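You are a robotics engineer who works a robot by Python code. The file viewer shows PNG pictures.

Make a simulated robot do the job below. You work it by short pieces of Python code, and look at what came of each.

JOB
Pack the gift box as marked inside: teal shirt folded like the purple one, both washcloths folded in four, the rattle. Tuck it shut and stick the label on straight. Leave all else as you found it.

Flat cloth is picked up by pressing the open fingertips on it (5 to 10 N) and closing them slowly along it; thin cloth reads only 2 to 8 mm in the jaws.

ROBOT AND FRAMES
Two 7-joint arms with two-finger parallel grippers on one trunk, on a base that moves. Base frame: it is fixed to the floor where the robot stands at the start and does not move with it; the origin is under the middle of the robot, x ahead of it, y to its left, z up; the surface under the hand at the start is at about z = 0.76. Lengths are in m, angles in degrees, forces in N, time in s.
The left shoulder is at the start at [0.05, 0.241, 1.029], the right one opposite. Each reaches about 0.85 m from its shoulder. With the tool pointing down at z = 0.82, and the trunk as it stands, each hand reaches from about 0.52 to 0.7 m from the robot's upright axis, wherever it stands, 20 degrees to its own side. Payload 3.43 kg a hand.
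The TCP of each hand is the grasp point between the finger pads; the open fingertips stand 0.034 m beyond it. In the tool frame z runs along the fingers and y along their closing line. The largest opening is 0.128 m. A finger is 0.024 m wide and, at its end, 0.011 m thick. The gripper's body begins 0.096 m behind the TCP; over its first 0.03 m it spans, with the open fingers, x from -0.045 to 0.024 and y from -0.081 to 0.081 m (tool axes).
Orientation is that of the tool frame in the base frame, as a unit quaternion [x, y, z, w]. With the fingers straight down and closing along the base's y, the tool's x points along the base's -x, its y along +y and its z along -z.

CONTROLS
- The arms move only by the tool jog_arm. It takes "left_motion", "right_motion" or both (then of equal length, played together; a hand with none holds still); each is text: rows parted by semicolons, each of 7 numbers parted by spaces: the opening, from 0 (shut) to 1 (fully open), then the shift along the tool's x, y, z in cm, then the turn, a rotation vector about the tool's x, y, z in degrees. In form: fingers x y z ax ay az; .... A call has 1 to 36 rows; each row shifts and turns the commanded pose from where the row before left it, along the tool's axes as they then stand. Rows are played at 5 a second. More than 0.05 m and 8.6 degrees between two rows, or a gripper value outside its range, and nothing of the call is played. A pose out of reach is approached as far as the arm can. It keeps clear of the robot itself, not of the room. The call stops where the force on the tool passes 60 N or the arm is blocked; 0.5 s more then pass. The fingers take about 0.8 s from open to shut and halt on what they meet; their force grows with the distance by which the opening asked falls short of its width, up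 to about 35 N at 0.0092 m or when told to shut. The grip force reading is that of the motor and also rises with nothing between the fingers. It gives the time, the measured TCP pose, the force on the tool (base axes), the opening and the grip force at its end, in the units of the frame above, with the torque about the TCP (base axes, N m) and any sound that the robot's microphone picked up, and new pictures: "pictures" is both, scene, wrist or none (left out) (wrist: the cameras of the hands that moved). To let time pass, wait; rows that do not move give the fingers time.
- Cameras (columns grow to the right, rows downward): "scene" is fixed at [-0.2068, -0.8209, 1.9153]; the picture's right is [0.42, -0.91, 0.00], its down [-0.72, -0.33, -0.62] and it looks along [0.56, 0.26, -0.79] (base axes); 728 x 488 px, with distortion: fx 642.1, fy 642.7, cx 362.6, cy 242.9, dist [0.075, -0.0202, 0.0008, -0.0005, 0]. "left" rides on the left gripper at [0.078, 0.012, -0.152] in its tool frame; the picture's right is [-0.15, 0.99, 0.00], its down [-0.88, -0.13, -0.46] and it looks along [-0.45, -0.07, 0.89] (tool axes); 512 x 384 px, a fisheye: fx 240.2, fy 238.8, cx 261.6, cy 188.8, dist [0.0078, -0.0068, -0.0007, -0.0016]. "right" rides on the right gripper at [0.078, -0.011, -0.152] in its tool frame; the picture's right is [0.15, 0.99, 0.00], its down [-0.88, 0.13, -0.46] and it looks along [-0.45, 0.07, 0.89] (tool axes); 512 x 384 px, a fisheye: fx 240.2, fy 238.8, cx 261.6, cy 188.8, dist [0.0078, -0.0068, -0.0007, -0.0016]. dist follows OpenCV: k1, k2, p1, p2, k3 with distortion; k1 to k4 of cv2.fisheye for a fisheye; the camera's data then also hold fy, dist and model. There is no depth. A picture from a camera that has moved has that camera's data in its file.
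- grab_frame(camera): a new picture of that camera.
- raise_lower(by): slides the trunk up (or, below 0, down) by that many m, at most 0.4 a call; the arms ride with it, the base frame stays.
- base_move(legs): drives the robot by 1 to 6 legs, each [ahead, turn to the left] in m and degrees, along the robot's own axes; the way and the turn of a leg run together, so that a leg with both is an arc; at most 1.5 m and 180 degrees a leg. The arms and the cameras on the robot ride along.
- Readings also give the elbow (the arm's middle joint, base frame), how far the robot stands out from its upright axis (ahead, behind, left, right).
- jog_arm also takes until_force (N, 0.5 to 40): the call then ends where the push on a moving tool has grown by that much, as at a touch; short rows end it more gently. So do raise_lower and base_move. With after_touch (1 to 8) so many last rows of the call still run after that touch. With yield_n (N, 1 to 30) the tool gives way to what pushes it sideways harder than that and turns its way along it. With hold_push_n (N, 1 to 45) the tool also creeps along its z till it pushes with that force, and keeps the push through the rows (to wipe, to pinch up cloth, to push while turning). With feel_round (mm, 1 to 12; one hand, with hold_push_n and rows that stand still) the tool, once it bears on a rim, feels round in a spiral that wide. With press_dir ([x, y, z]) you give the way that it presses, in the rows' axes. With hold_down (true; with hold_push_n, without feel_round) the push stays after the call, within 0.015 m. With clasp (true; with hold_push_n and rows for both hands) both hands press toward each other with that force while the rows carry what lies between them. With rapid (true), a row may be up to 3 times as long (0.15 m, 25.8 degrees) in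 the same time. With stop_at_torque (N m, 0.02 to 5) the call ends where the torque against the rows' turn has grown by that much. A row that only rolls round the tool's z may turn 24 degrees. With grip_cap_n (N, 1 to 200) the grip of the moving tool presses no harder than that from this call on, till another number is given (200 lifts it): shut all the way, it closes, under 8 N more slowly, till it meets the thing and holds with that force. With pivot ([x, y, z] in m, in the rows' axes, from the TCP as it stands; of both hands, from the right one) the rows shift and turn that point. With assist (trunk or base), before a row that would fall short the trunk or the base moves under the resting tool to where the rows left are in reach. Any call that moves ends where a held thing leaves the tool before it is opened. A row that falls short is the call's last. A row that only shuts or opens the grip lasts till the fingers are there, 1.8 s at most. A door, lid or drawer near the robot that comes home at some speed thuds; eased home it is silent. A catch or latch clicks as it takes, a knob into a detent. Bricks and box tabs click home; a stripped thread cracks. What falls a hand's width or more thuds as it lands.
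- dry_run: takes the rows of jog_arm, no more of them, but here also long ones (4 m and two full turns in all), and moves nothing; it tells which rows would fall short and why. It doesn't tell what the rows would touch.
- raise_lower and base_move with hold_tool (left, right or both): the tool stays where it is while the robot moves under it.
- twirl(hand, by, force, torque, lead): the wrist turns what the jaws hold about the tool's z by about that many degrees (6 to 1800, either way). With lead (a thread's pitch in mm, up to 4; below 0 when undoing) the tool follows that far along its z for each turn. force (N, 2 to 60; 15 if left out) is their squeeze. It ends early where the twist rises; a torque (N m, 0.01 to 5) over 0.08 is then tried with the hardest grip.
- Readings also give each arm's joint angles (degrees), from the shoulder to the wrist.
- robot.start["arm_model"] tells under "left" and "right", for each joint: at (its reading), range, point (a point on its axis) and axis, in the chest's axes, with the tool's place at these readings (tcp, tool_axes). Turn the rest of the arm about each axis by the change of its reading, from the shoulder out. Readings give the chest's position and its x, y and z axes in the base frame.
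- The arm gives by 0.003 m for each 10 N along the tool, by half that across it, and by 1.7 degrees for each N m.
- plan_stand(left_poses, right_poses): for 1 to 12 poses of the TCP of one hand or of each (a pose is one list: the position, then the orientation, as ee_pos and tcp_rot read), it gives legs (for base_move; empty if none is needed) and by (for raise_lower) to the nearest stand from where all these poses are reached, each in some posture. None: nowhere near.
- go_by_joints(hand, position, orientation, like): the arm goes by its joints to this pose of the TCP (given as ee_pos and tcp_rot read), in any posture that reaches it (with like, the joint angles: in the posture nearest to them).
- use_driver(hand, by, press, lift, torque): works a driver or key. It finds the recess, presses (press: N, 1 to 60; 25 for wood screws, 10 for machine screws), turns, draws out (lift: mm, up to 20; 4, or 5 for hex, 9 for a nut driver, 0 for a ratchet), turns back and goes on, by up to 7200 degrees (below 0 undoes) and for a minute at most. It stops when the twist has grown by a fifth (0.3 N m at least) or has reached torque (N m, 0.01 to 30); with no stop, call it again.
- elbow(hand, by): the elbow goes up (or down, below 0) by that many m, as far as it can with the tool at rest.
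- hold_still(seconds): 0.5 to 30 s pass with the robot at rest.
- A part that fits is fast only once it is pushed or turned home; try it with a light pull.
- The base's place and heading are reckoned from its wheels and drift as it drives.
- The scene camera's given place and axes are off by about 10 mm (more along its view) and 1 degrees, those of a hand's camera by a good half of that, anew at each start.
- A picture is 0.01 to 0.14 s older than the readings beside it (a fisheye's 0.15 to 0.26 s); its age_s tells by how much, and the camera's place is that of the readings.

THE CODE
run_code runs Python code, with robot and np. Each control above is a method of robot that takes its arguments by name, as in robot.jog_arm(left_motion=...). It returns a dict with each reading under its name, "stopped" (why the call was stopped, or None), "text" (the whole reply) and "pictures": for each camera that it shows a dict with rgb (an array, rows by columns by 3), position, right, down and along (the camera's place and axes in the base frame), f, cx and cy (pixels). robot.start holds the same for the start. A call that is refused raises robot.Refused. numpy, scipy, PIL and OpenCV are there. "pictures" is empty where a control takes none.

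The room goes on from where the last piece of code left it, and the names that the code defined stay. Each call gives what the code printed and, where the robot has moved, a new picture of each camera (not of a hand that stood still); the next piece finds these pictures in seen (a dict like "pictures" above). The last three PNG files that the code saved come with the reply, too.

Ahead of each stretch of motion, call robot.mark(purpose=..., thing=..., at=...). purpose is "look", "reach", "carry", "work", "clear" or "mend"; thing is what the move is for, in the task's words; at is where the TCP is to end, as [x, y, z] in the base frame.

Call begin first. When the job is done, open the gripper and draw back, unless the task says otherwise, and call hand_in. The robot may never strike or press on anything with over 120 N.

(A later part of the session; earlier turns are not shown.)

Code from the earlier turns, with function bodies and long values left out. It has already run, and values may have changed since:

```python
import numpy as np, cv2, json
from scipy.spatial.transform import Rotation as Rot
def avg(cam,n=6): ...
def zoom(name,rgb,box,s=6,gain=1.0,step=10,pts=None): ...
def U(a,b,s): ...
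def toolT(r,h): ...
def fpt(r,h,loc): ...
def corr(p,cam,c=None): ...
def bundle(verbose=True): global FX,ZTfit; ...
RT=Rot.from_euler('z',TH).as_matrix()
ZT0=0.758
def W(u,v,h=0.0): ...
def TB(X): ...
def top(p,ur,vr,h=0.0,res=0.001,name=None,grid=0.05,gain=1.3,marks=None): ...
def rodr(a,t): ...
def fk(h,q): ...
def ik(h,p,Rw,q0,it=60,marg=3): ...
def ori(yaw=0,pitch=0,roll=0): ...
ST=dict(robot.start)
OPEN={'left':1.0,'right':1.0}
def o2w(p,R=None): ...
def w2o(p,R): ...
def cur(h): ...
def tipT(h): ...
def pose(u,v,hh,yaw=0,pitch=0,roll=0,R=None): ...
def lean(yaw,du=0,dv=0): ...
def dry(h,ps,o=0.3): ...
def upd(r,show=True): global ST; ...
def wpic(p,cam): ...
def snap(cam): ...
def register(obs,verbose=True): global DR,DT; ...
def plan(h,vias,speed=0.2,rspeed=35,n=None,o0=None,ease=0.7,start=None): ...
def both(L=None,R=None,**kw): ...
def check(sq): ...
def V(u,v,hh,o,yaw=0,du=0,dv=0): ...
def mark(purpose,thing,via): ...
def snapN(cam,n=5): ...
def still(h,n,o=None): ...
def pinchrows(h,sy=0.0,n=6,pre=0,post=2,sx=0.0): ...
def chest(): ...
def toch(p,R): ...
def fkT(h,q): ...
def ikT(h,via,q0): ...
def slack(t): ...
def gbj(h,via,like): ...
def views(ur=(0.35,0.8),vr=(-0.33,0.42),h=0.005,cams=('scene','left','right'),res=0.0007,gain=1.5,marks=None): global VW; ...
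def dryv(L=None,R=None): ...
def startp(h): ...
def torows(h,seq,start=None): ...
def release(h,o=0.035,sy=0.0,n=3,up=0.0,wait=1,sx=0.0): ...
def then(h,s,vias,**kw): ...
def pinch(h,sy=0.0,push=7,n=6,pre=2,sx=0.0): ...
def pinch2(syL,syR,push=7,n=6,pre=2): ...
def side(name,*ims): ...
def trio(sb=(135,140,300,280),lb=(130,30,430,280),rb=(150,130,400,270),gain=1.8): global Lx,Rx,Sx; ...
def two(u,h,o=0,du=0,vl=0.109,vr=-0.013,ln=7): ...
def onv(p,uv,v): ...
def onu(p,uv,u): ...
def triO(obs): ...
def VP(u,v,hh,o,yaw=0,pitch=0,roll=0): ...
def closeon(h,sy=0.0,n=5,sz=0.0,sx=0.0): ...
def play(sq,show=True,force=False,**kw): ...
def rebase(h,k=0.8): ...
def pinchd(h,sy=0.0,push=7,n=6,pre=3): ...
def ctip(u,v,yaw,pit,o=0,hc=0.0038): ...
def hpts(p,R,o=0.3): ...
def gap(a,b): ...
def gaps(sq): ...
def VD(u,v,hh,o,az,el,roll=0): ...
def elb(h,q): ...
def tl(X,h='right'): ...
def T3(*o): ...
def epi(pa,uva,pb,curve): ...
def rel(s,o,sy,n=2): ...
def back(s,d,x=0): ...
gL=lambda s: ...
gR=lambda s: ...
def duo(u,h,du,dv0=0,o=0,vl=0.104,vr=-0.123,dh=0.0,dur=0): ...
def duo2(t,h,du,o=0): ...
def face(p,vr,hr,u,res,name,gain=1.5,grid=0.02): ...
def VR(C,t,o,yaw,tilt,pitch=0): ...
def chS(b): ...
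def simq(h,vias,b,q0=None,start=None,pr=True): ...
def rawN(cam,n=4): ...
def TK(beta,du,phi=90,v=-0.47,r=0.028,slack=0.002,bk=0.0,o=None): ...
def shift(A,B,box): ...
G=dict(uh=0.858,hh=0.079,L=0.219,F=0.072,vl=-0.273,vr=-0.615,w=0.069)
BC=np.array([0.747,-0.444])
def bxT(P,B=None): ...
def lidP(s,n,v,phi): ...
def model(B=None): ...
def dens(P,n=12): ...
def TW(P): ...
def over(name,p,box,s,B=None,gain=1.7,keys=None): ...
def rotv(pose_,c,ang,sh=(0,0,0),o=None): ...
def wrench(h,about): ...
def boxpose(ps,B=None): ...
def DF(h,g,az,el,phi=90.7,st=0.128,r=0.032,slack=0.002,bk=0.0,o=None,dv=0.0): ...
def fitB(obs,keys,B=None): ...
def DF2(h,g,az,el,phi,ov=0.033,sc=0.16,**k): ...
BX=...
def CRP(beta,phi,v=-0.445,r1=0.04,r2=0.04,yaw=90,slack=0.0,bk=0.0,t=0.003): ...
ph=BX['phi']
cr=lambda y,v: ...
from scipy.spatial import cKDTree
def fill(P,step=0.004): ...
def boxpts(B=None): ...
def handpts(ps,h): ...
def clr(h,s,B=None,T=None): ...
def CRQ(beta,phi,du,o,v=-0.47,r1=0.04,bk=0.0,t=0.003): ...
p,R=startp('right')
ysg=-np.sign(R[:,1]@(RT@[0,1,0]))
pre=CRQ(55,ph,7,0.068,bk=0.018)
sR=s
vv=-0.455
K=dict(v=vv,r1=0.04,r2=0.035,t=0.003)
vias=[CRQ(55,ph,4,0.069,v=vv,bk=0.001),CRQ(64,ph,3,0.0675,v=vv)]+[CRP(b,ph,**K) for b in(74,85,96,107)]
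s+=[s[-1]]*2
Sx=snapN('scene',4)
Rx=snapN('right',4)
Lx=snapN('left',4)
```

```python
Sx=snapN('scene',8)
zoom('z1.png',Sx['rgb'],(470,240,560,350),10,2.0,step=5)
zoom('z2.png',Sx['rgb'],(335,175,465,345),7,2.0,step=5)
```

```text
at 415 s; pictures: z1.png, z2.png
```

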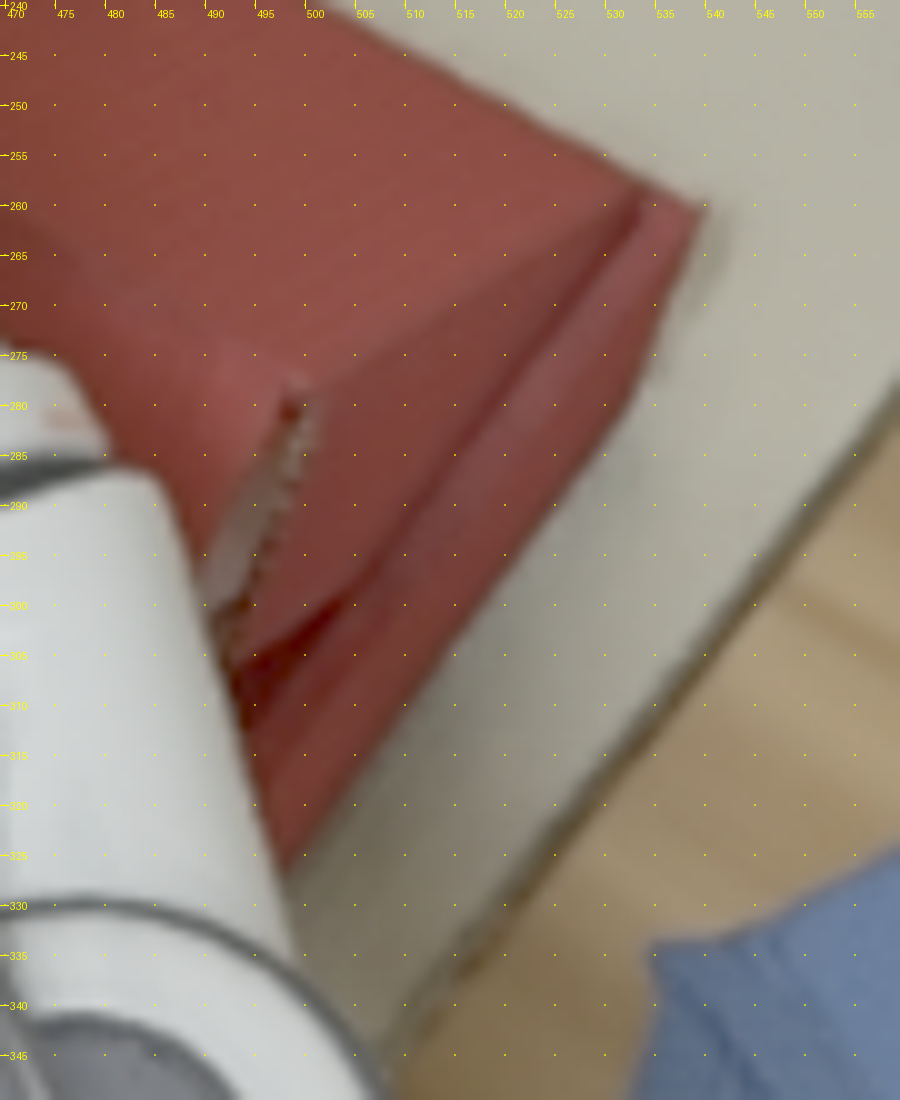

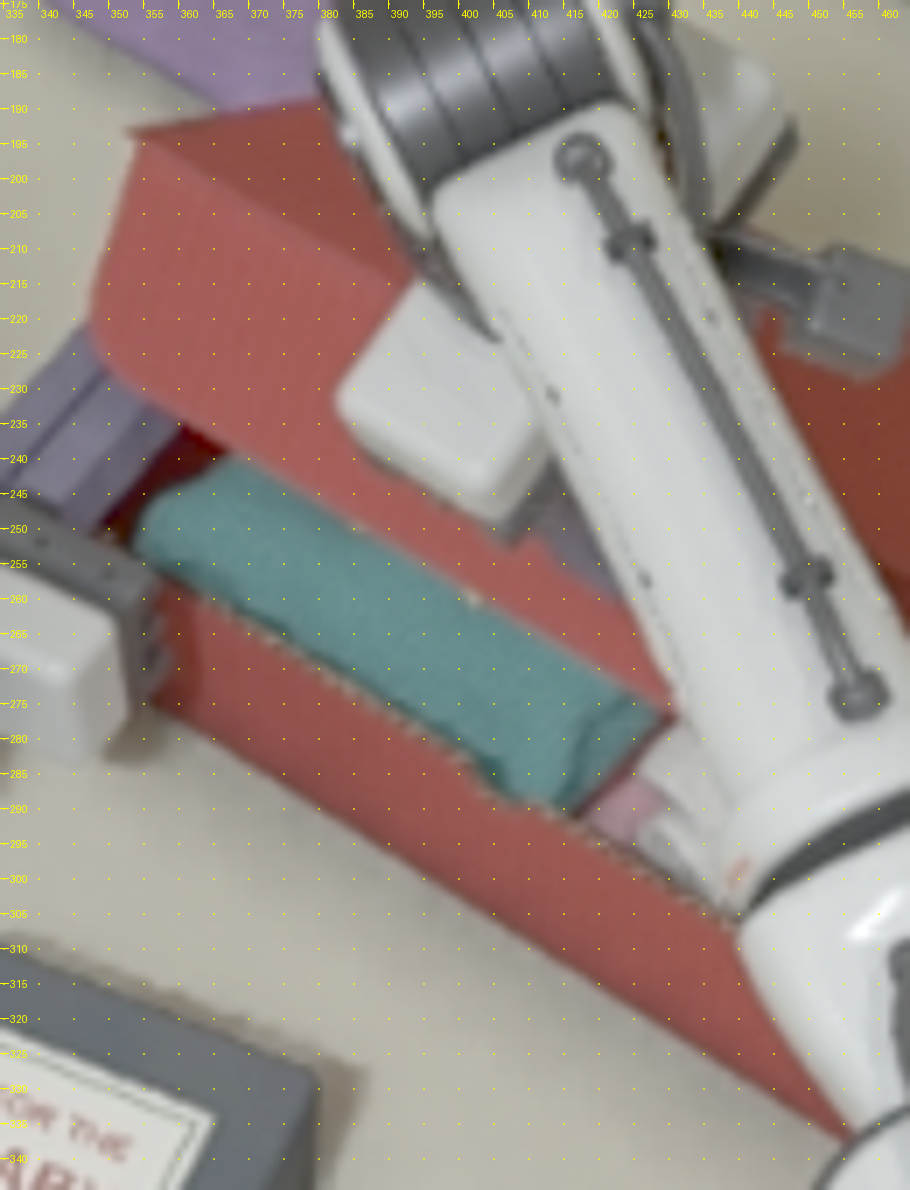

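```python
def bxT(P,B=None):
    B=B or BX; P=np.atleast_2d(np.array(P,float)); c=np.r_[BC,0]
    Rm=Rot.from_euler('xyz',[B.get('tr',0),B.get('tp',0),B['th']],degrees=True).as_matrix()
    return (P-c)@Rm.T+c+[B['x'],B['y'],B.get('z',0)]
BX.update(tr=0.0,tp=0.0,z=0.0)
obs=[(Sx,'rim',3,(540.2,260.2)),(Sx,'base',3,(532.8,280)),(Sx,'base',(2,3),(500,324.5)),(Sx,'base',(2,3),(515,303.7)),(Sx,'lid',2,(499.5,277)),(Sx,'lid',1,(352.8,193)),(Sx,'base',(1,2),(370,283.3)),(Sx,'base',(1,2),(410,309)),(Sx,'base',(1,2),(450,334.5)),(Sx,'rim',(1,2),(385,273.7)),(Sx,'rim',(1,2),(430,301)),(Sx,'tuck',(3,4),(375,244.5)),(Sx,'tuck',(3,4),(420,271)),
 (Rx,'rim',2,(355.5,19.5)),(Rx,'rim',(1,2),(339,110)),(Rx,'rim',(1,2),(325,180)),(Rx,'tuck',(3,4),(332,70)),(Rx,'tuck',(3,4),(315,160)),(Rx,'lid',(1,2),(258,160)),(Rx,'lid',(1,2),(272,62)),(Rx,'lid',(3,4),(183,130))]
B1=fitB(obs,['phi','x','y','th','beta']); B2=fitB(obs,['phi','x','y','th','beta','tp','tr','z'])
print(np.round(model(B2)['base'],4))
```

```text
{'phi': 34.7999, 'x': 0.0119, 'y': 0.0013, 'th': 1.8466, 'beta': 96.2191} [-0.8 -0.6 -0.9  0.7  0.6  0.2  1.3  0.3  0.2 -0.1 -0.9 -0.6 -0.5  1.
  0.6  1.7  1.3 -0.6 -0.5 -0.9  0.9 -0.6 -0.3 -0.9 -0.  -0.9]
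{'phi': 35.2507, 'x': 0.0133, 'y': 0.0002, 'th': 1.6222, 'beta': 95.9518, 'tp': -0.4572, 'tr': -0.7395, 'z': -0.0027} [-0.5 -0.7 -0.1  0.7  0.  -0.4  0.5 -0.3 -0.1  0.5 -1.2 -0.8 -0.6  0.4
  0.2  1.3  1.1 -0.7  0.1 -0.6  1.4 -0.6 -0.1 -0.8  0.2 -0.6]
[[ 8.681e-01 -2.567e-01 -3.200e-03]
 [ 6.432e-01 -2.630e-01 -5.000e-03]
 [ 6.535e-01 -6.298e-01 -2.000e-04]
 [ 8.784e-01 -6.235e-01  1.600e-03]]
at 415 s; pictures: none, as the robot has not moved
```

```python
BX=B1; ph=BX['phi']
def tipsrel(B=None):
    B=B or BX; p,R=cur('right'); o=ST['right_opening']; out=[]
    ph=np.radians(B['phi']); C=np.array([G['uh'],G['hh']])+G['L']*np.array([-np.cos(ph),np.sin(ph)]); a=np.radians(180-B['phi']+B['beta'])
    for sg in(1,-1):
        X=TB(p+R@[0,sg*o/2,0.034])[0]; t=np.radians(-B['th']); d=X[:2]-BC-[B['x'],B['y']]; u=d[0]*np.cos(t)-d[1]*np.sin(t)+BC[0]; q=np.array([u,X[2]])-C
        f=np.array([np.cos(a),np.sin(a)])
        out.append((q@f,q@[f[1],-f[0]]) if sg==1 else (q@[np.cos(ph),-np.sin(ph)],q@[np.sin(ph),np.cos(ph)]))
    return np.round(out,4)
print(tipsrel())
tg=CRP(109,ph,v=-0.459,r1=0.037,r2=0.029,t=0.0018); print(tg[2]*0.128,TB(tg[0]+0.034*tg[1][:,2]),np.degrees(Rot.from_matrix(cur('right')[1].T@tg[1]).as_rotvec()))
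off=startp('right')[0]-cur('right')[0]; print(off@RT)
tg=(tg[0]+off*0.8,tg[1],tg[2])
s=plan('right',[tg],n=3,ease=0.3); s+=[s[-1]]*3
r=play({'right':s})
print(wrench('left',(0.87,-0.444,0.081)),wrench('right',(0.87,-0.444,0.081)),tipT('left'),ST['left_opening'],ST['right_grasp_force'])
Sx=snapN('scene',4); Rx=snapN('right',4); Lx=snapN('left',4)
BX.update(beta=108)
over('z1.png',Sx,(320,150,560,370),4); over('z2.png',Rx,(130,0,430,280),4,keys=['tuck','lid','rim']); over('z3.png',Lx,(180,30,512,300),3,gain=2.3,keys=['tuck','rim'])
```

```text
[[0.0371 0.0027]
 [0.0283 0.0049]]
0.04176811745504236 [[ 0.69793266 -0.45968455  0.18032289]] [ 6.11271877 -0.77619228 -1.26676476]
[ 0.00190683  0.00093118 -0.00355916]
t 416.4 stopped None {'left_mean force': [3.5, -0.93, 0.38], 'right_mean force': [-5.1, 1.53, 7.51]}
   right tip [ 0.6977 -0.4579  0.1829] open 0.0422 F [-4.8  0.1  7.7] err mm [-1.8  0.8  5.4] deg 0.39 rows 6 q [110.0, 33.0, -89.0, 98.0, 83.0, -86.0, -28.0]
(array([3.6, 0.2, 0.2]), array([ 0.37, -0.07, -0.35])) (array([-4.8,  0. ,  7.7]), array([-0.1 ,  0.92, -0.08])) [ 0.73050277 -0.27473402  0.11442407] 0.0029 2.6
at 416 s; pictures: scene, right, z1.png, z2.png, z3.png
```

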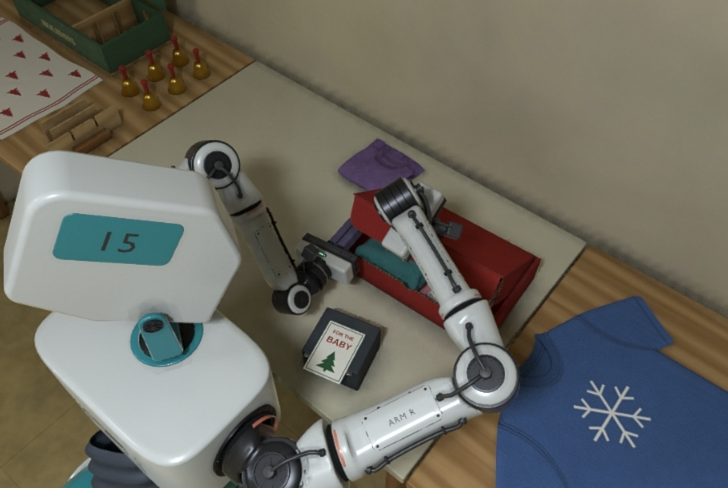

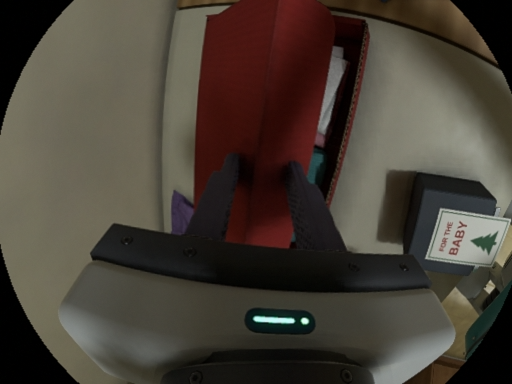

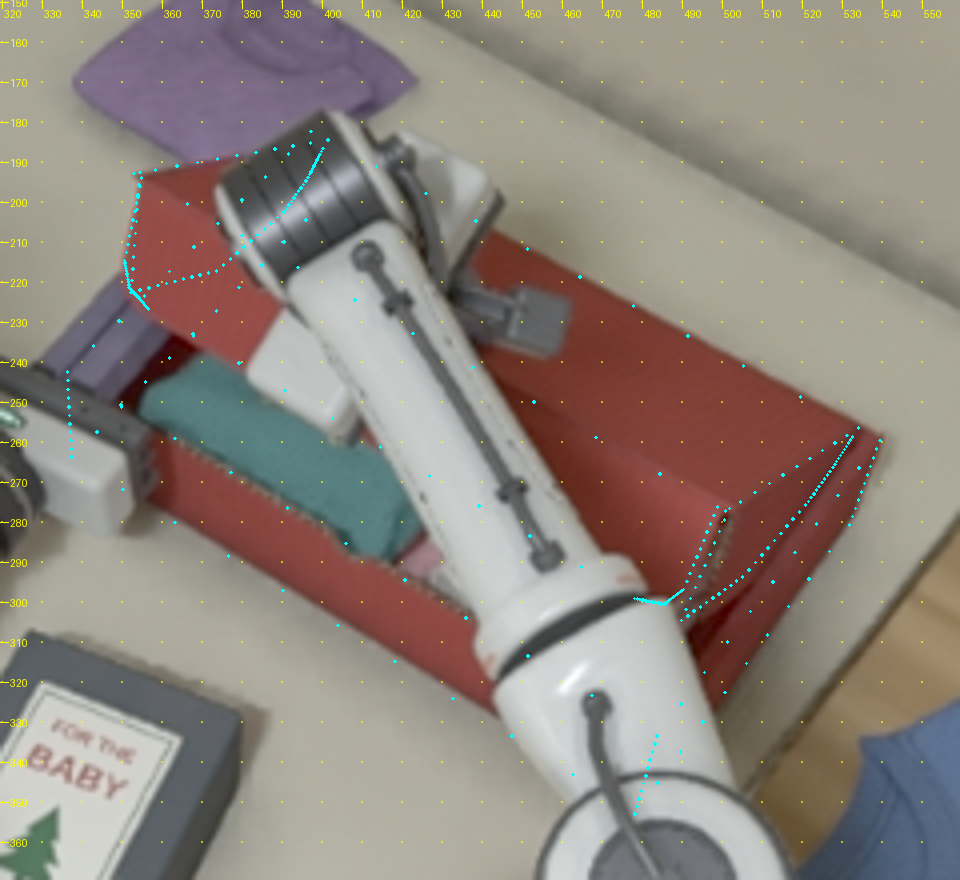

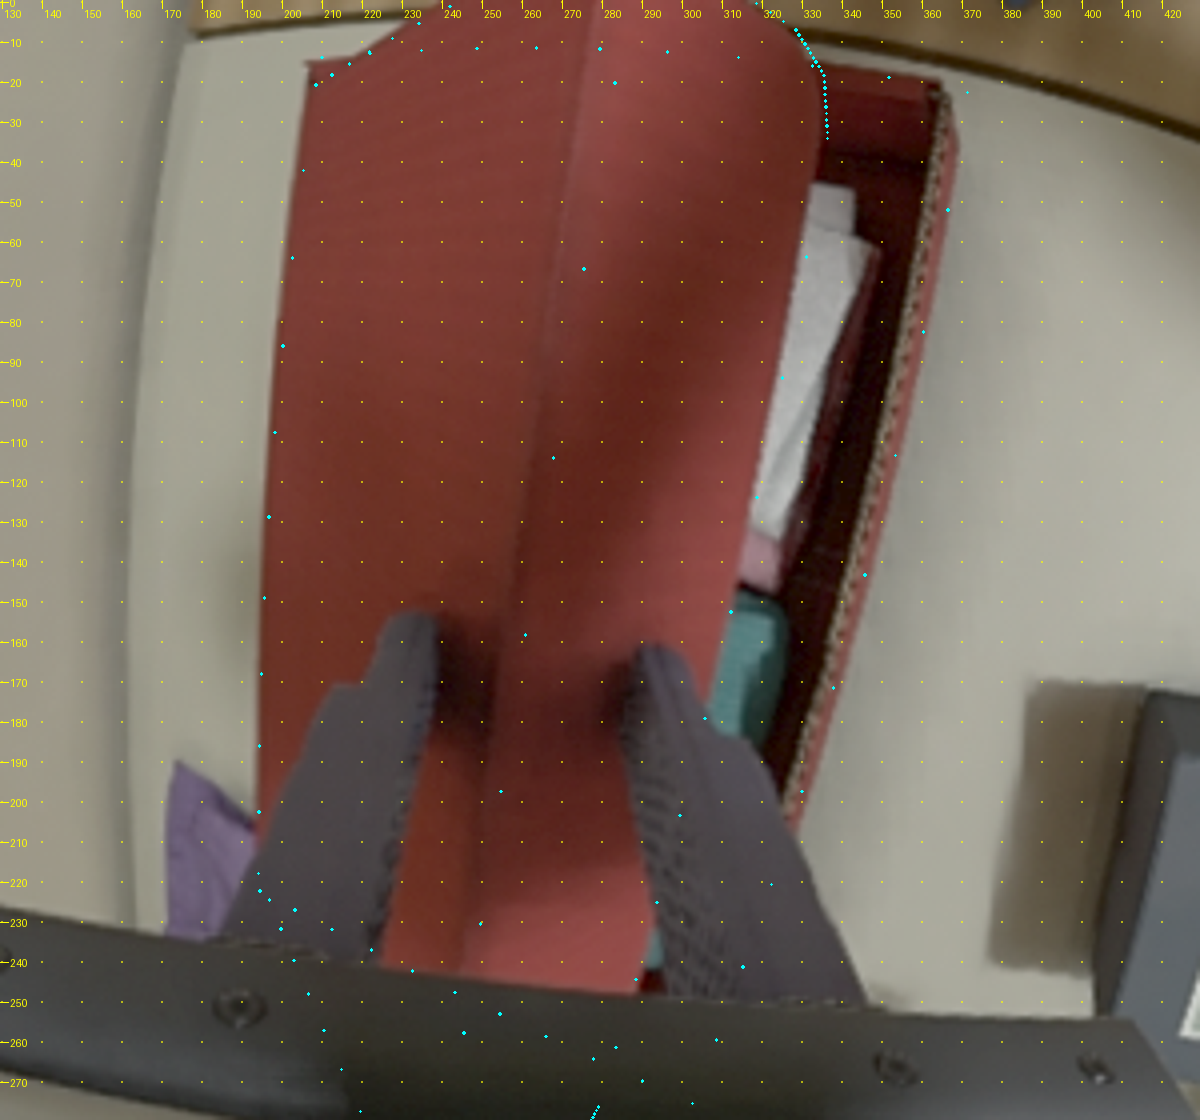

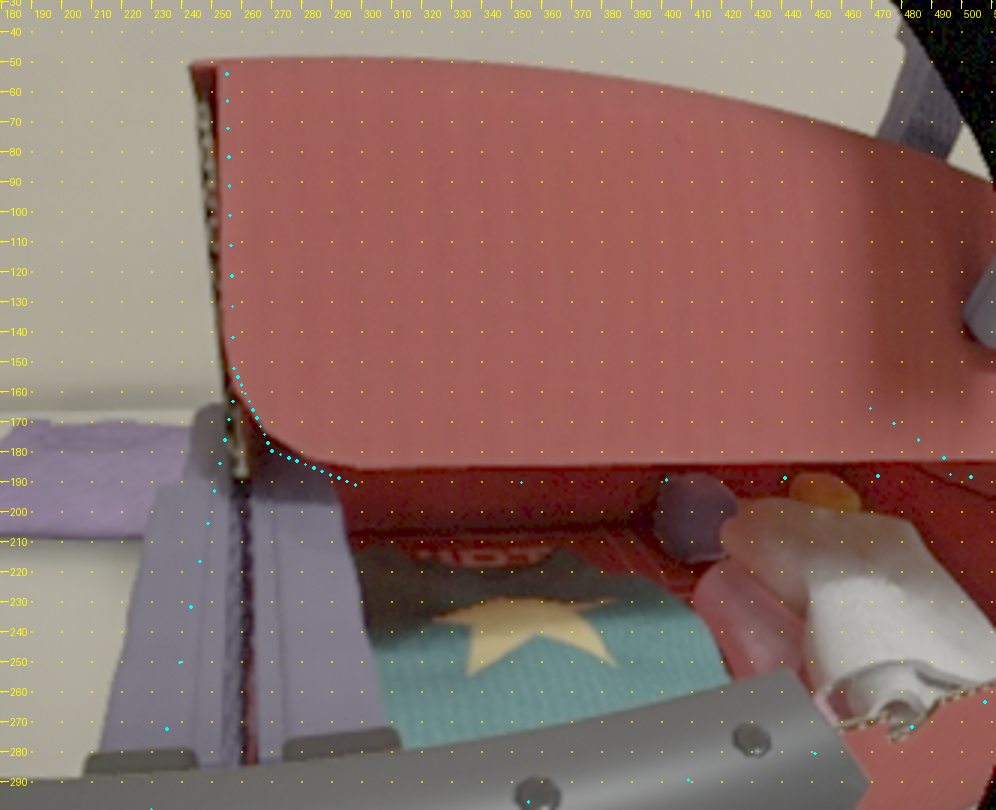

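```python
obs=[(Sx,'rim',3,(541.2,257.8)),(Sx,'lid',2,(500.5,276.3)),(Sx,'lid',1,(352.8,193)),(Sx,'base',(1,2),(380,288.3)),(Sx,'base',(1,2),(430,319.5)),(Sx,'tuck',(3,4),(372,237)),
 (Rx,'rim',2,(365,19.5)),(Rx,'rim',(1,2),(348.5,120)),(Rx,'rim',(1,2),(331,190)),(Rx,'tuck',(3,4),(331,50)),(Rx,'tuck',(3,4),(311,160)),(Rx,'lid',(1,2),(255,160)),(Rx,'lid',(1,2),(270,62)),(Rx,'lid',(3,4),(195,130))]
BX=fitB(obs,['phi','x','y','th','beta']); print(tipsrel())
p,R=startp('left'); ysg=np.sign(R[:,1]@(RT@[0,1,0]))
s=rel([(p,R,0.003/0.128)],0.022,0.002*ysg,2)[1:-1]
s=then('left',s,[VD(0.672,-0.277,0.112,0.022,7,0,0),VD(0.645,-0.24,0.114,0.02,14,6,0),VD(0.645,-0.195,0.145,0.01,6,22,0)],speed=0.14,rspeed=35)
sL=s; print(len(s),gaps({'left':s}),check({'left':s})); clr('left',s)
```

```text
{'phi': 34.7083, 'x': 0.0154, 'y': 0.0017, 'th': 2.7908, 'beta': 104.6654} [-1.2 -0.7  2.4 -0.9  0.6  0.  -1.1 -0.5  0.3  0.8  0.8  0.8  1.2 -0.6
  0.6 -1.1  0.2  0.1]
[[0.0358 0.0036]
 [0.0244 0.0022]]
11 0.11 every row is in reach
lid [37, 37, 37, 44, 61, 74, 82, 87, 89, 88, 88]
tuck [9, 8, 8, 10, 12, 13, 23, 41, 56, 67, 72]
gl [1, 5, 5, 7, 7, 7, 18, 39, 57, 71, 75]
gr [260, 261, 261, 262, 268, 276, 293, 313, 338, 358, 365]
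walls [22, 22, 22, 21, 21, 22, 22, 28, 46, 67, 76]
disp [31, 32, 32, 28, 15, 14, 25, 41, 69, 102, 116]
table [64, 64, 64, 63, 64, 66, 75, 89, 112, 127, 133]
at 416 s; pictures: scene
```

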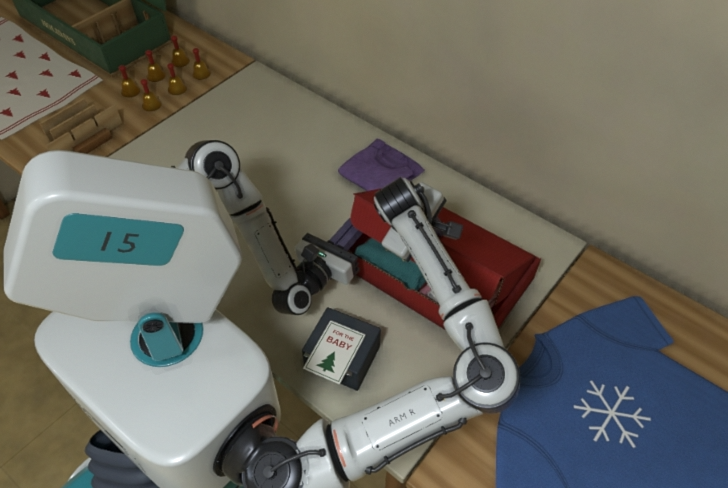

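```python
mark('clear','gift box side flap',sL[-1])
r=play({'left':sL[:3]})
print(wrench('right',(0.873,-0.444,0.081)),tipT('right'),ST['right_opening'],ST['right_grasp_force'])
R_prev=Rx
Sx=snapN('scene',4); Rx=snapN('right',4); Lx=snapN('left',4)
over('z1.png',Sx,(320,150,560,370),4); over('z2.png',Rx,(130,0,430,280),4,keys=['tuck','lid','rim']); over('z3.png',Lx,(180,30,512,300),3,gain=2.3,keys=['tuck','rim'])
```

```text
t 418.0 stopped None {}
   left tip [ 0.7291 -0.2736  0.1149] open 0.0221 F [-0.1 -0.2  0.2] err mm [-1.3  1.4  0. ] deg 0.53 rows 3 q [108.0, -1.0, -140.0, 111.0, -164.0, 101.0, 149.0]
(array([-1.8, -0.6,  2.6]), array([0.04, 0.33, 0.13])) [ 0.69778477 -0.45955591  0.18024671] 0.0424 4.6
at 418 s; pictures: scene, left, z1.png, z2.png, z3.png
```

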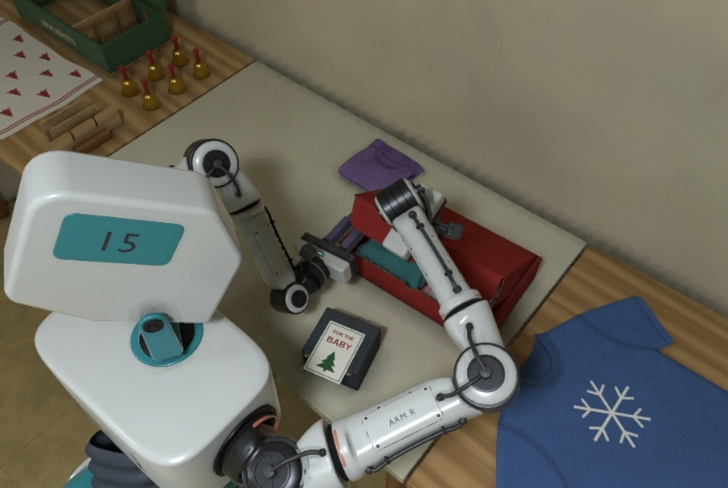

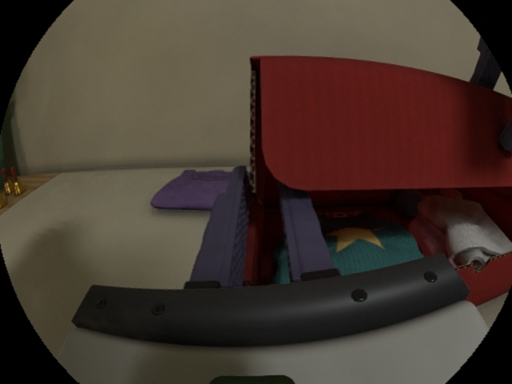

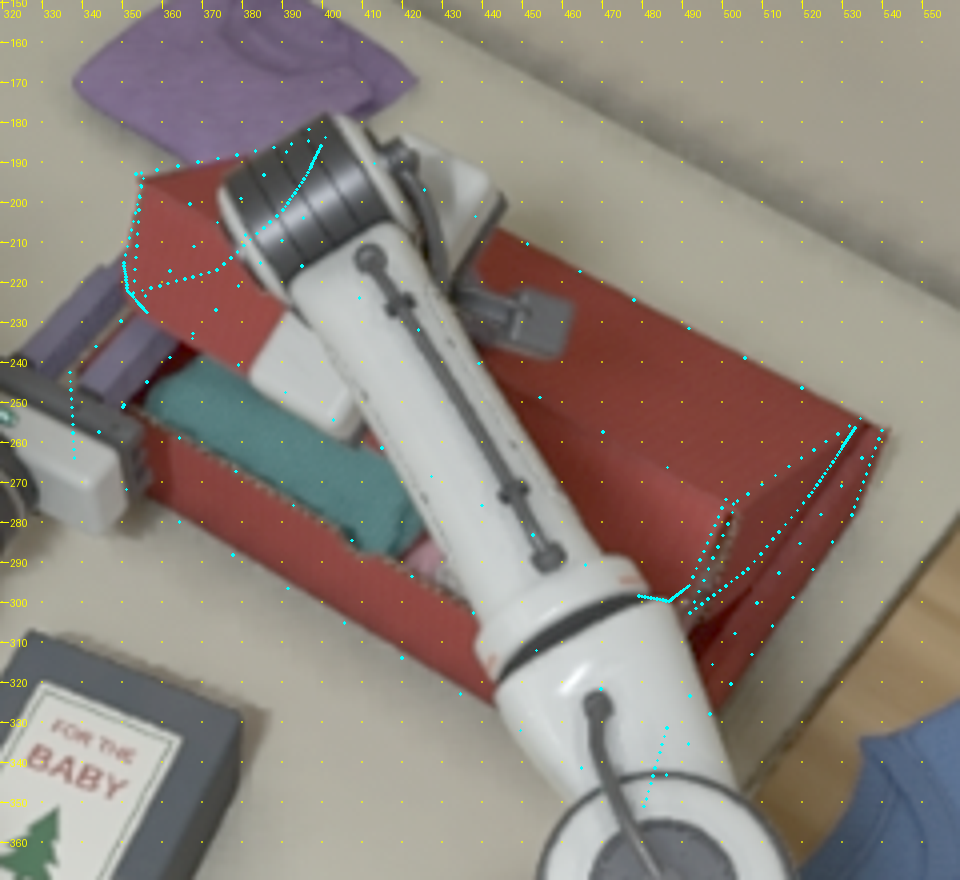

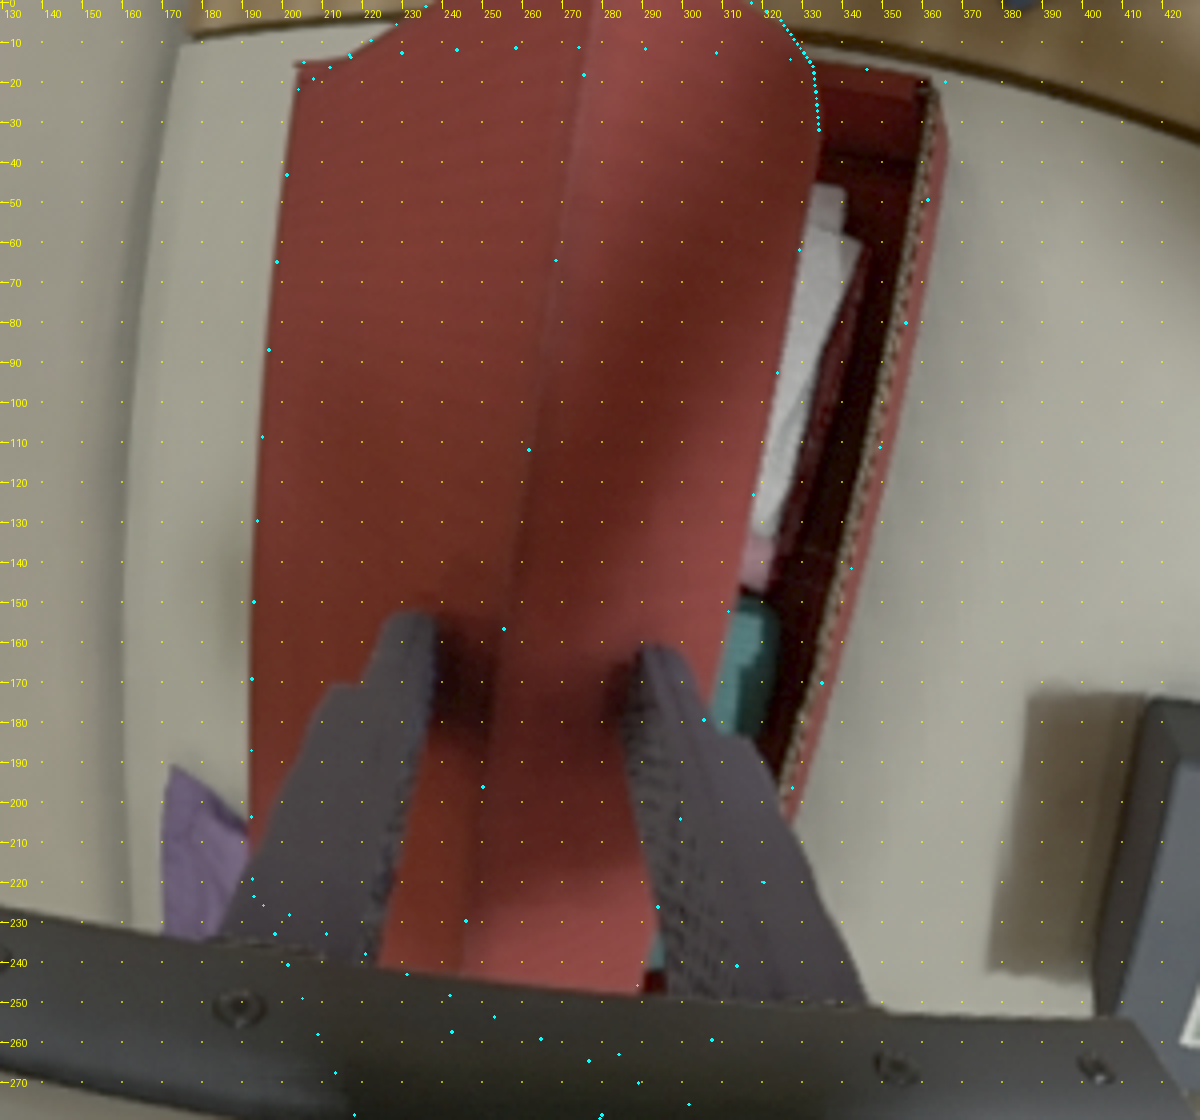

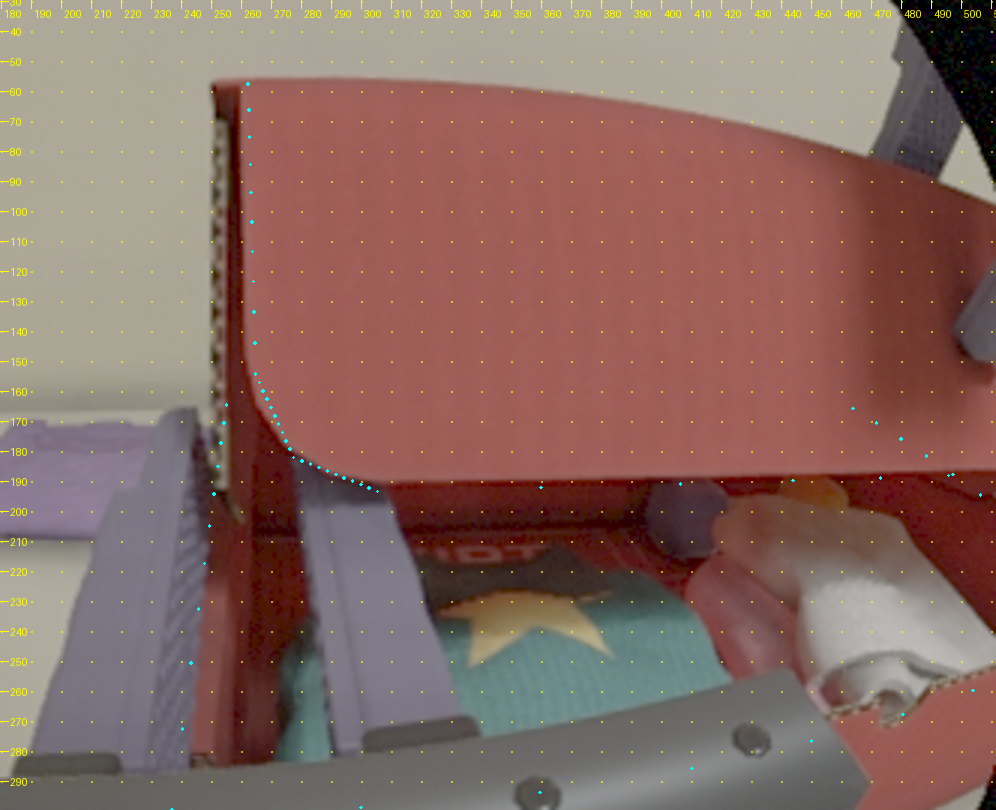

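```python
s=plan('left',[VD(0.672,-0.2765,0.111,0.022,7,0,0),VD(0.645,-0.24,0.113,0.02,14,6,0),VD(0.645,-0.195,0.145,0.01,6,22,0)],speed=0.14,rspeed=35)
r=play({'left':s})
Rx=snapN('right',3); Sx=snapN('scene',4)
BX=fitB([(Sx,'rim',3,(542.3,256.8)),(Sx,'lid',2,(502.3,277)),(Sx,'lid',1,(353.5,194.5)),(Rx,'rim',2,(362.5,18.7)),(Rx,'rim',(1,2),(346.5,120)),(Rx,'rim',(1,2),(329,190)),(Rx,'tuck',(3,4),(332,50)),(Rx,'tuck',(3,4),(311.5,160)),(Rx,'lid',(1,2),(254.5,160)),(Rx,'lid',(1,2),(270,62)),(Rx,'lid',(3,4),(193,130))],['phi','x','y','th','beta']); print(tipsrel())
def roth(ps,ang,B=None,o=None,sh=(0,0,0)):
    "turn about the lid's hinge; ang>0 closes"
    B=B or BX; M=model(B)['lid']; a,b=TW(M[0])[0],TW(M[3])[0]; ax=(b-a)/np.linalg.norm(b-a); Rm=Rot.from_rotvec(ax*np.radians(ang)).as_matrix()
    return (a+Rm@(ps[0]-a)+RT@np.array(sh,float),Rm@ps[1],ps[2] if o is None else o/0.128)
if abs(ST['right_opening']-0.0424)<0.002 and ST['right_grasp_force']>2:
    A0=(*startp('right'),OPEN['right'])
    s=plan('right',[roth(A0,a) for a in(4,8,11.5)],n=5,ease=0.5); s+=[s[-1]]*2
    mark('work','gift box lid',roth(A0,20))
    r=play({'right':s},until_force=8); BX['phi']-=11.5
print(wrench('right',(0.875,-0.444,0.081)),ST['right_grasp_force'])
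Sx=snapN('scene',4); Rx=snapN('right',4); Lx=snapN('left',4)
over('z1.png',Sx,(320,150,560,370),4); over('z2.png',Rx,(200,0,430,250),4,keys=['tuck','lid','rim'],gain=2.2); over('z3.png',Lx,(250,60,512,300),4,gain=2.3,keys=['tuck','rim'])
```

```text
t 420.2 stopped None {}
   left tip [ 0.6449 -0.194   0.147 ] open 0.0121 F [ 0.2 -0.  -0.2] err mm [-0.   1.   2.1] deg 0.22 rows 8 q [127.0, 22.0, -128.0, 139.0, -142.0, 89.0, 133.0]
{'phi': 34.0013, 'x': 0.0171, 'y': 0.0009, 'th': 3.0104, 'beta': 102.984} [-1.6 -0.3  1.1 -0.8  0.2 -0.3  1.3 -0.4  0.8  0.9 -0.3  0.3 -1.4  0.6
 -0.2]
[[0.0368 0.0031]
 [0.0248 0.0011]]
t 423.4 stopped None {'left_mean force': [-0.06, -0.08, 0.04], 'right_mean force': [-2.34, 0.73, 2.46]}
   right tip [ 0.6822 -0.4595  0.1422] open 0.0423 F [-3.  -0.4  2.7] err mm [-1.6  0.3  1.8] deg 0.13 rows 7 q [107.0, 39.0, -94.0, 116.0, 66.0, -80.0, -12.0]
(array([-3. , -0.4,  2.7]), array([-0.03,  0.36,  0.06])) 3.7
at 423 s; pictures: scene, right, left, z1.png, z2.png, z3.png
```

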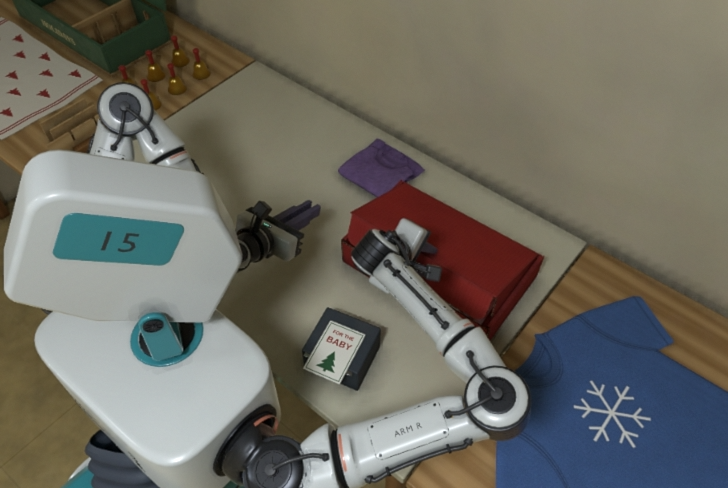

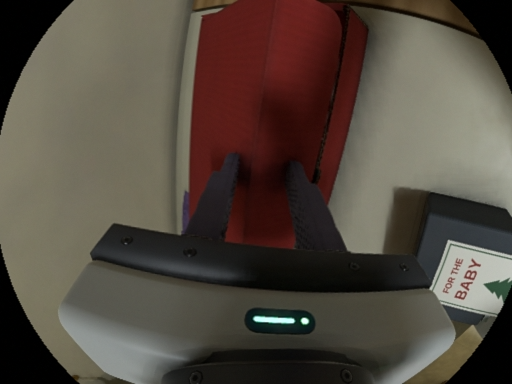

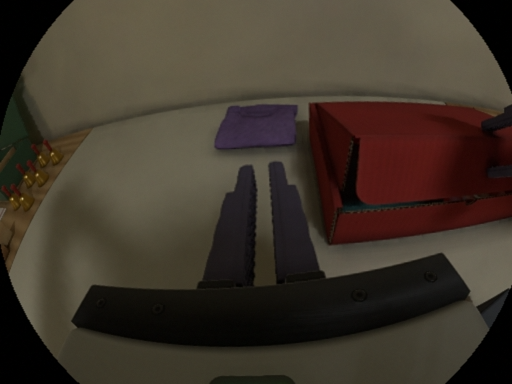

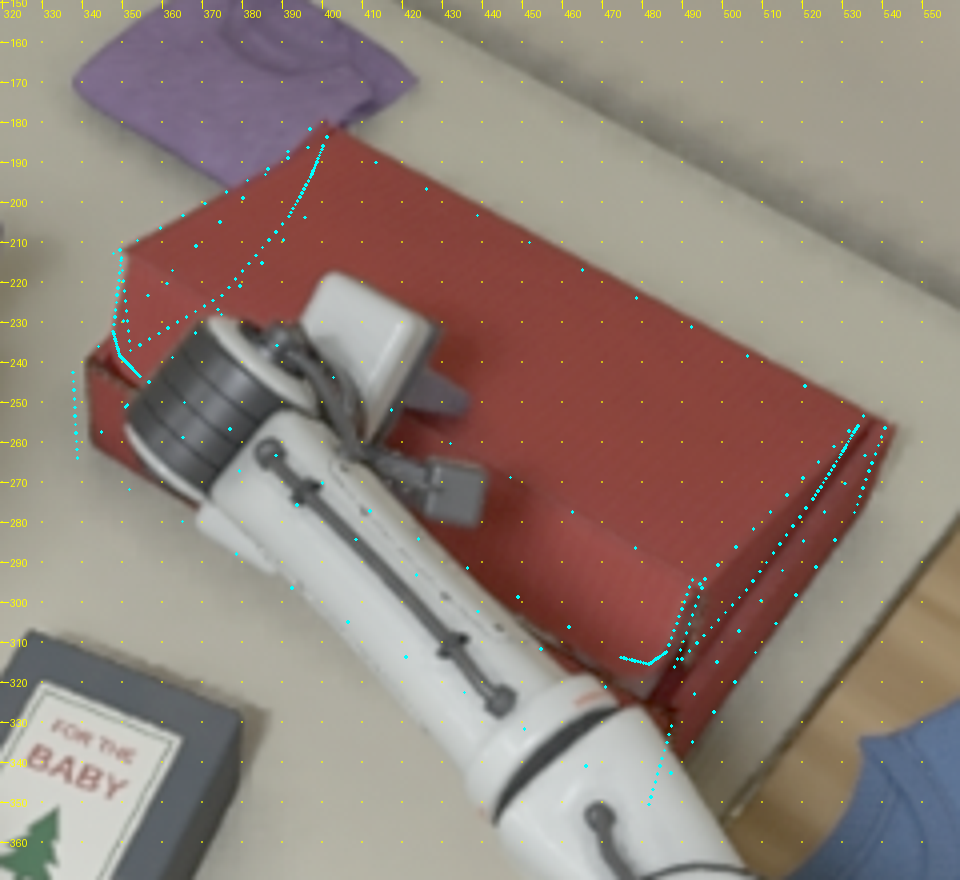

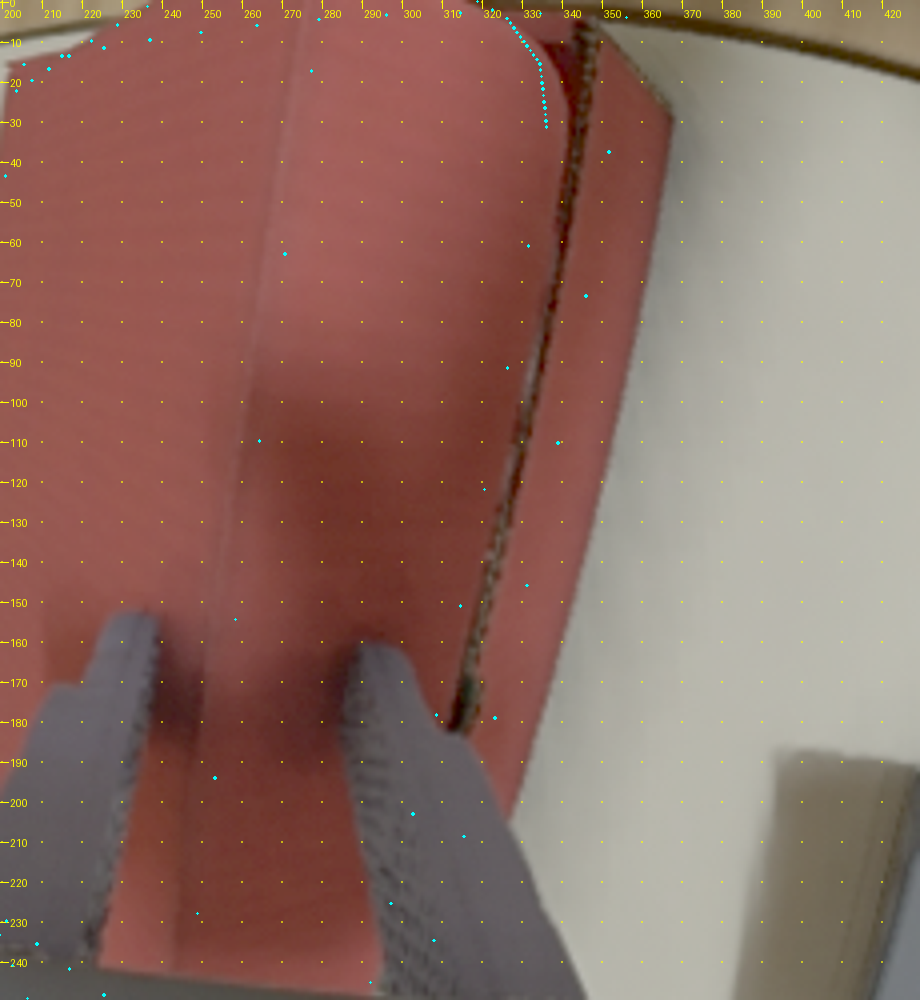

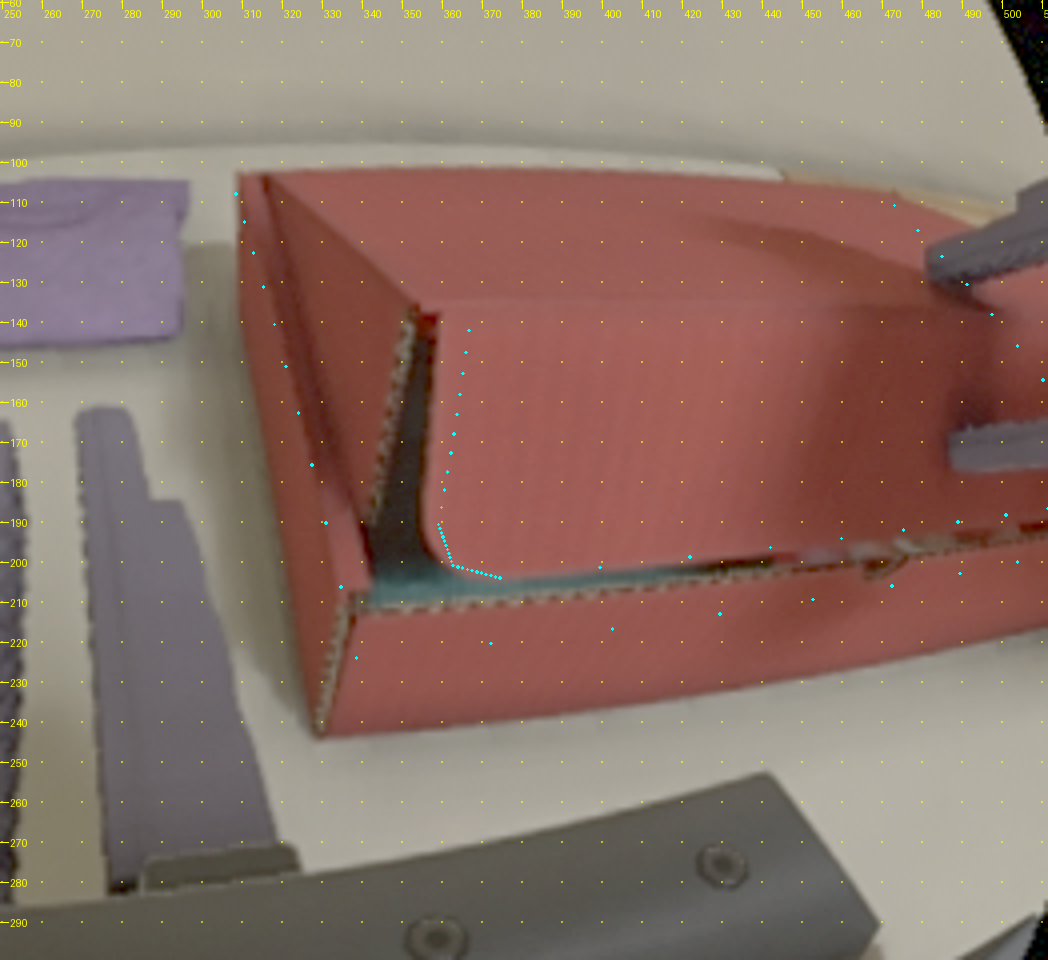

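```python
BX=fitB([(Sx,'rim',3,(544,255.7)),(Sx,'rim',0,(399.5,179.3)),(Sx,'rim',1,(340.5,238.8)),(Sx,'base',1,(342,260.5)),(Sx,'lid',1,(350.3,211.5)),(Sx,'lid',2,(497,294)),(Sx,'base',(2,3),(510,311)),(Rx,'base',2,(368,29)),(Rx,'rim',(1,2),(333.5,100)),(Rx,'rim',(1,2),(322.5,150)),(Rx,'tuck',(3,4),(339,50)),(Rx,'tuck',(3,4),(317.5,150)),(Rx,'lid',(1,2),(251.5,160)),(Rx,'lid',(1,2),(267,62))],['phi','x','y','th','beta']); print(tipsrel())
def onlid(s_,v,n=0.003,B=None):
    B=B or BX; return bxT(lidP(s_,-n,v,B['phi']),B)[0]
def TIPL(X,az,el,o=0.0,up=0.0):
    "closed fingers whose lowest tip edge rests on X"
    E,A=np.radians([el,az]); d=0.012*np.array([np.sin(E)*np.cos(A),np.sin(E)*np.sin(A),np.cos(E)])
    return VD(X[0]+d[0],X[1]+d[1],X[2]+d[2]+up,o,az,el,0)
X=onlid(0.02,-0.405); print(X)
s=plan('left',[VD(0.74,-0.27,0.19,0,-14,34,0),TIPL(X,-27,43,up=0.045),TIPL(X,-27,43,up=0.012)],speed=0.2,rspeed=40)
sL=s; print(len(s),gaps({'left':s}),check({'left':s+[TIPL(X,-27,43,up=-0.006)]})); clr('left',s+[TIPL(X,-27,43)])
```

```text
{'phi': 21.5675, 'x': 0.0265, 'y': 0.001, 'th': 2.4343, 'beta': 92.878} [-1.  -1.1  0.9 -0.1  0.2  0.5 -0.4  0.1  0.3 -0.5 -1.4  0.1  0.2  2.
 -1.2  0.8  0.7  0.8 -0.9 -1.   0.9]
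[[0.0361 0.005 ]
 [0.0168 0.001 ]]
[ 0.86522714 -0.4000836   0.09114191]
11 0.034 every row is in reach
lid [60, 40, 30, 36, 45, 52, 56, 55, 48, 26, 12, 1]
tuck [65, 45, 36, 44, 59, 64, 65, 75, 77, 64, 53, 44]
gl [62, 40, 30, 37, 49, 66, 73, 87, 93, 78, 69, 60]
gr [361, 349, 337, 324, 299, 267, 237, 214, 202, 196, 192, 187]
walls [79, 87, 96, 102, 102, 109, 124, 139, 143, 121, 105, 94]
disp [125, 148, 172, 191, 205, 219, 232, 242, 245, 232, 223, 215]
table [142, 160, 174, 180, 178, 173, 166, 155, 142, 118, 103, 91]
at 423 s; pictures: scene
```

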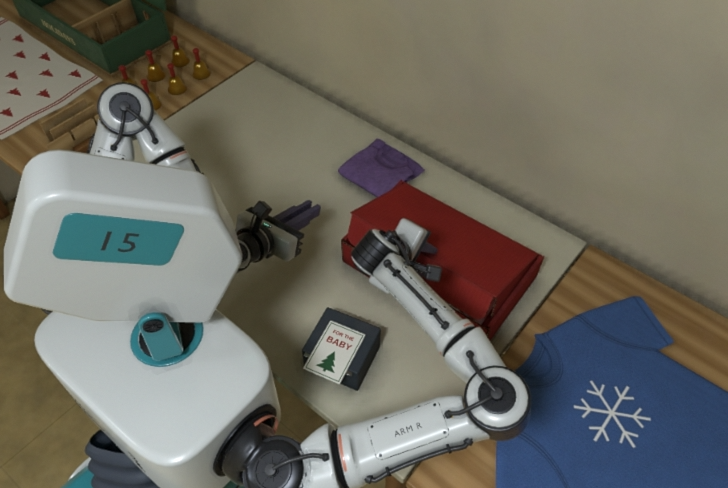

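```python
mark('reach','gift box (steady it)',TIPL(X,-27,43))
r=play({'left':sL})
s=plan('left',[TIPL(X,-27,43,up=-0.010)],n=4,ease=0)
r=play({'left':s},until_force=7)
print(wrench('right',(0.885,-0.444,0.081)),ST['right_grasp_force'])
Sx=snapN('scene',4); Rx=snapN('right',4); Lx=snapN('left',4)
over('z1.png',Sx,(320,150,560,370),4); over('z2.png',Rx,(200,0,430,250),4,keys=['tuck','lid','rim'],gain=2.2)
```

```text
t 424.8 stopped stopped in row 5 (right hand): the held thing left the tool; the commanded pose is now the measured one {'stopped in row 5 (right hand)': 'the held thing left the tool; the commanded pose is now the measured one'}
   left tip [ 0.7211 -0.2533  0.1887] open 0.0017 F [-0.3  0.5  0.5] err mm [-157.9  144.    71.2] deg 21.0 rows 11 q [134.0, 27.0, -126.0, 119.0, -129.0, 55.0, 102.0]
Traceback (most recent call last):
  File "code164", line 3, in <module>
    s=plan('left',[TIPL(X,-27,43,up=-0.010)],n=4,ease=0)
  File "code11", line 31, in plan
    if n: raise ValueError(f'too fast {dp} {dq}')
          ^^^^^^^^^^^^^^^^^^^^^^^^^^^^^^^^^^^^^^^
ValueError: too fast 0.05828464843712682 5.2506299130848575
at 425 s; pictures: scene, left
```

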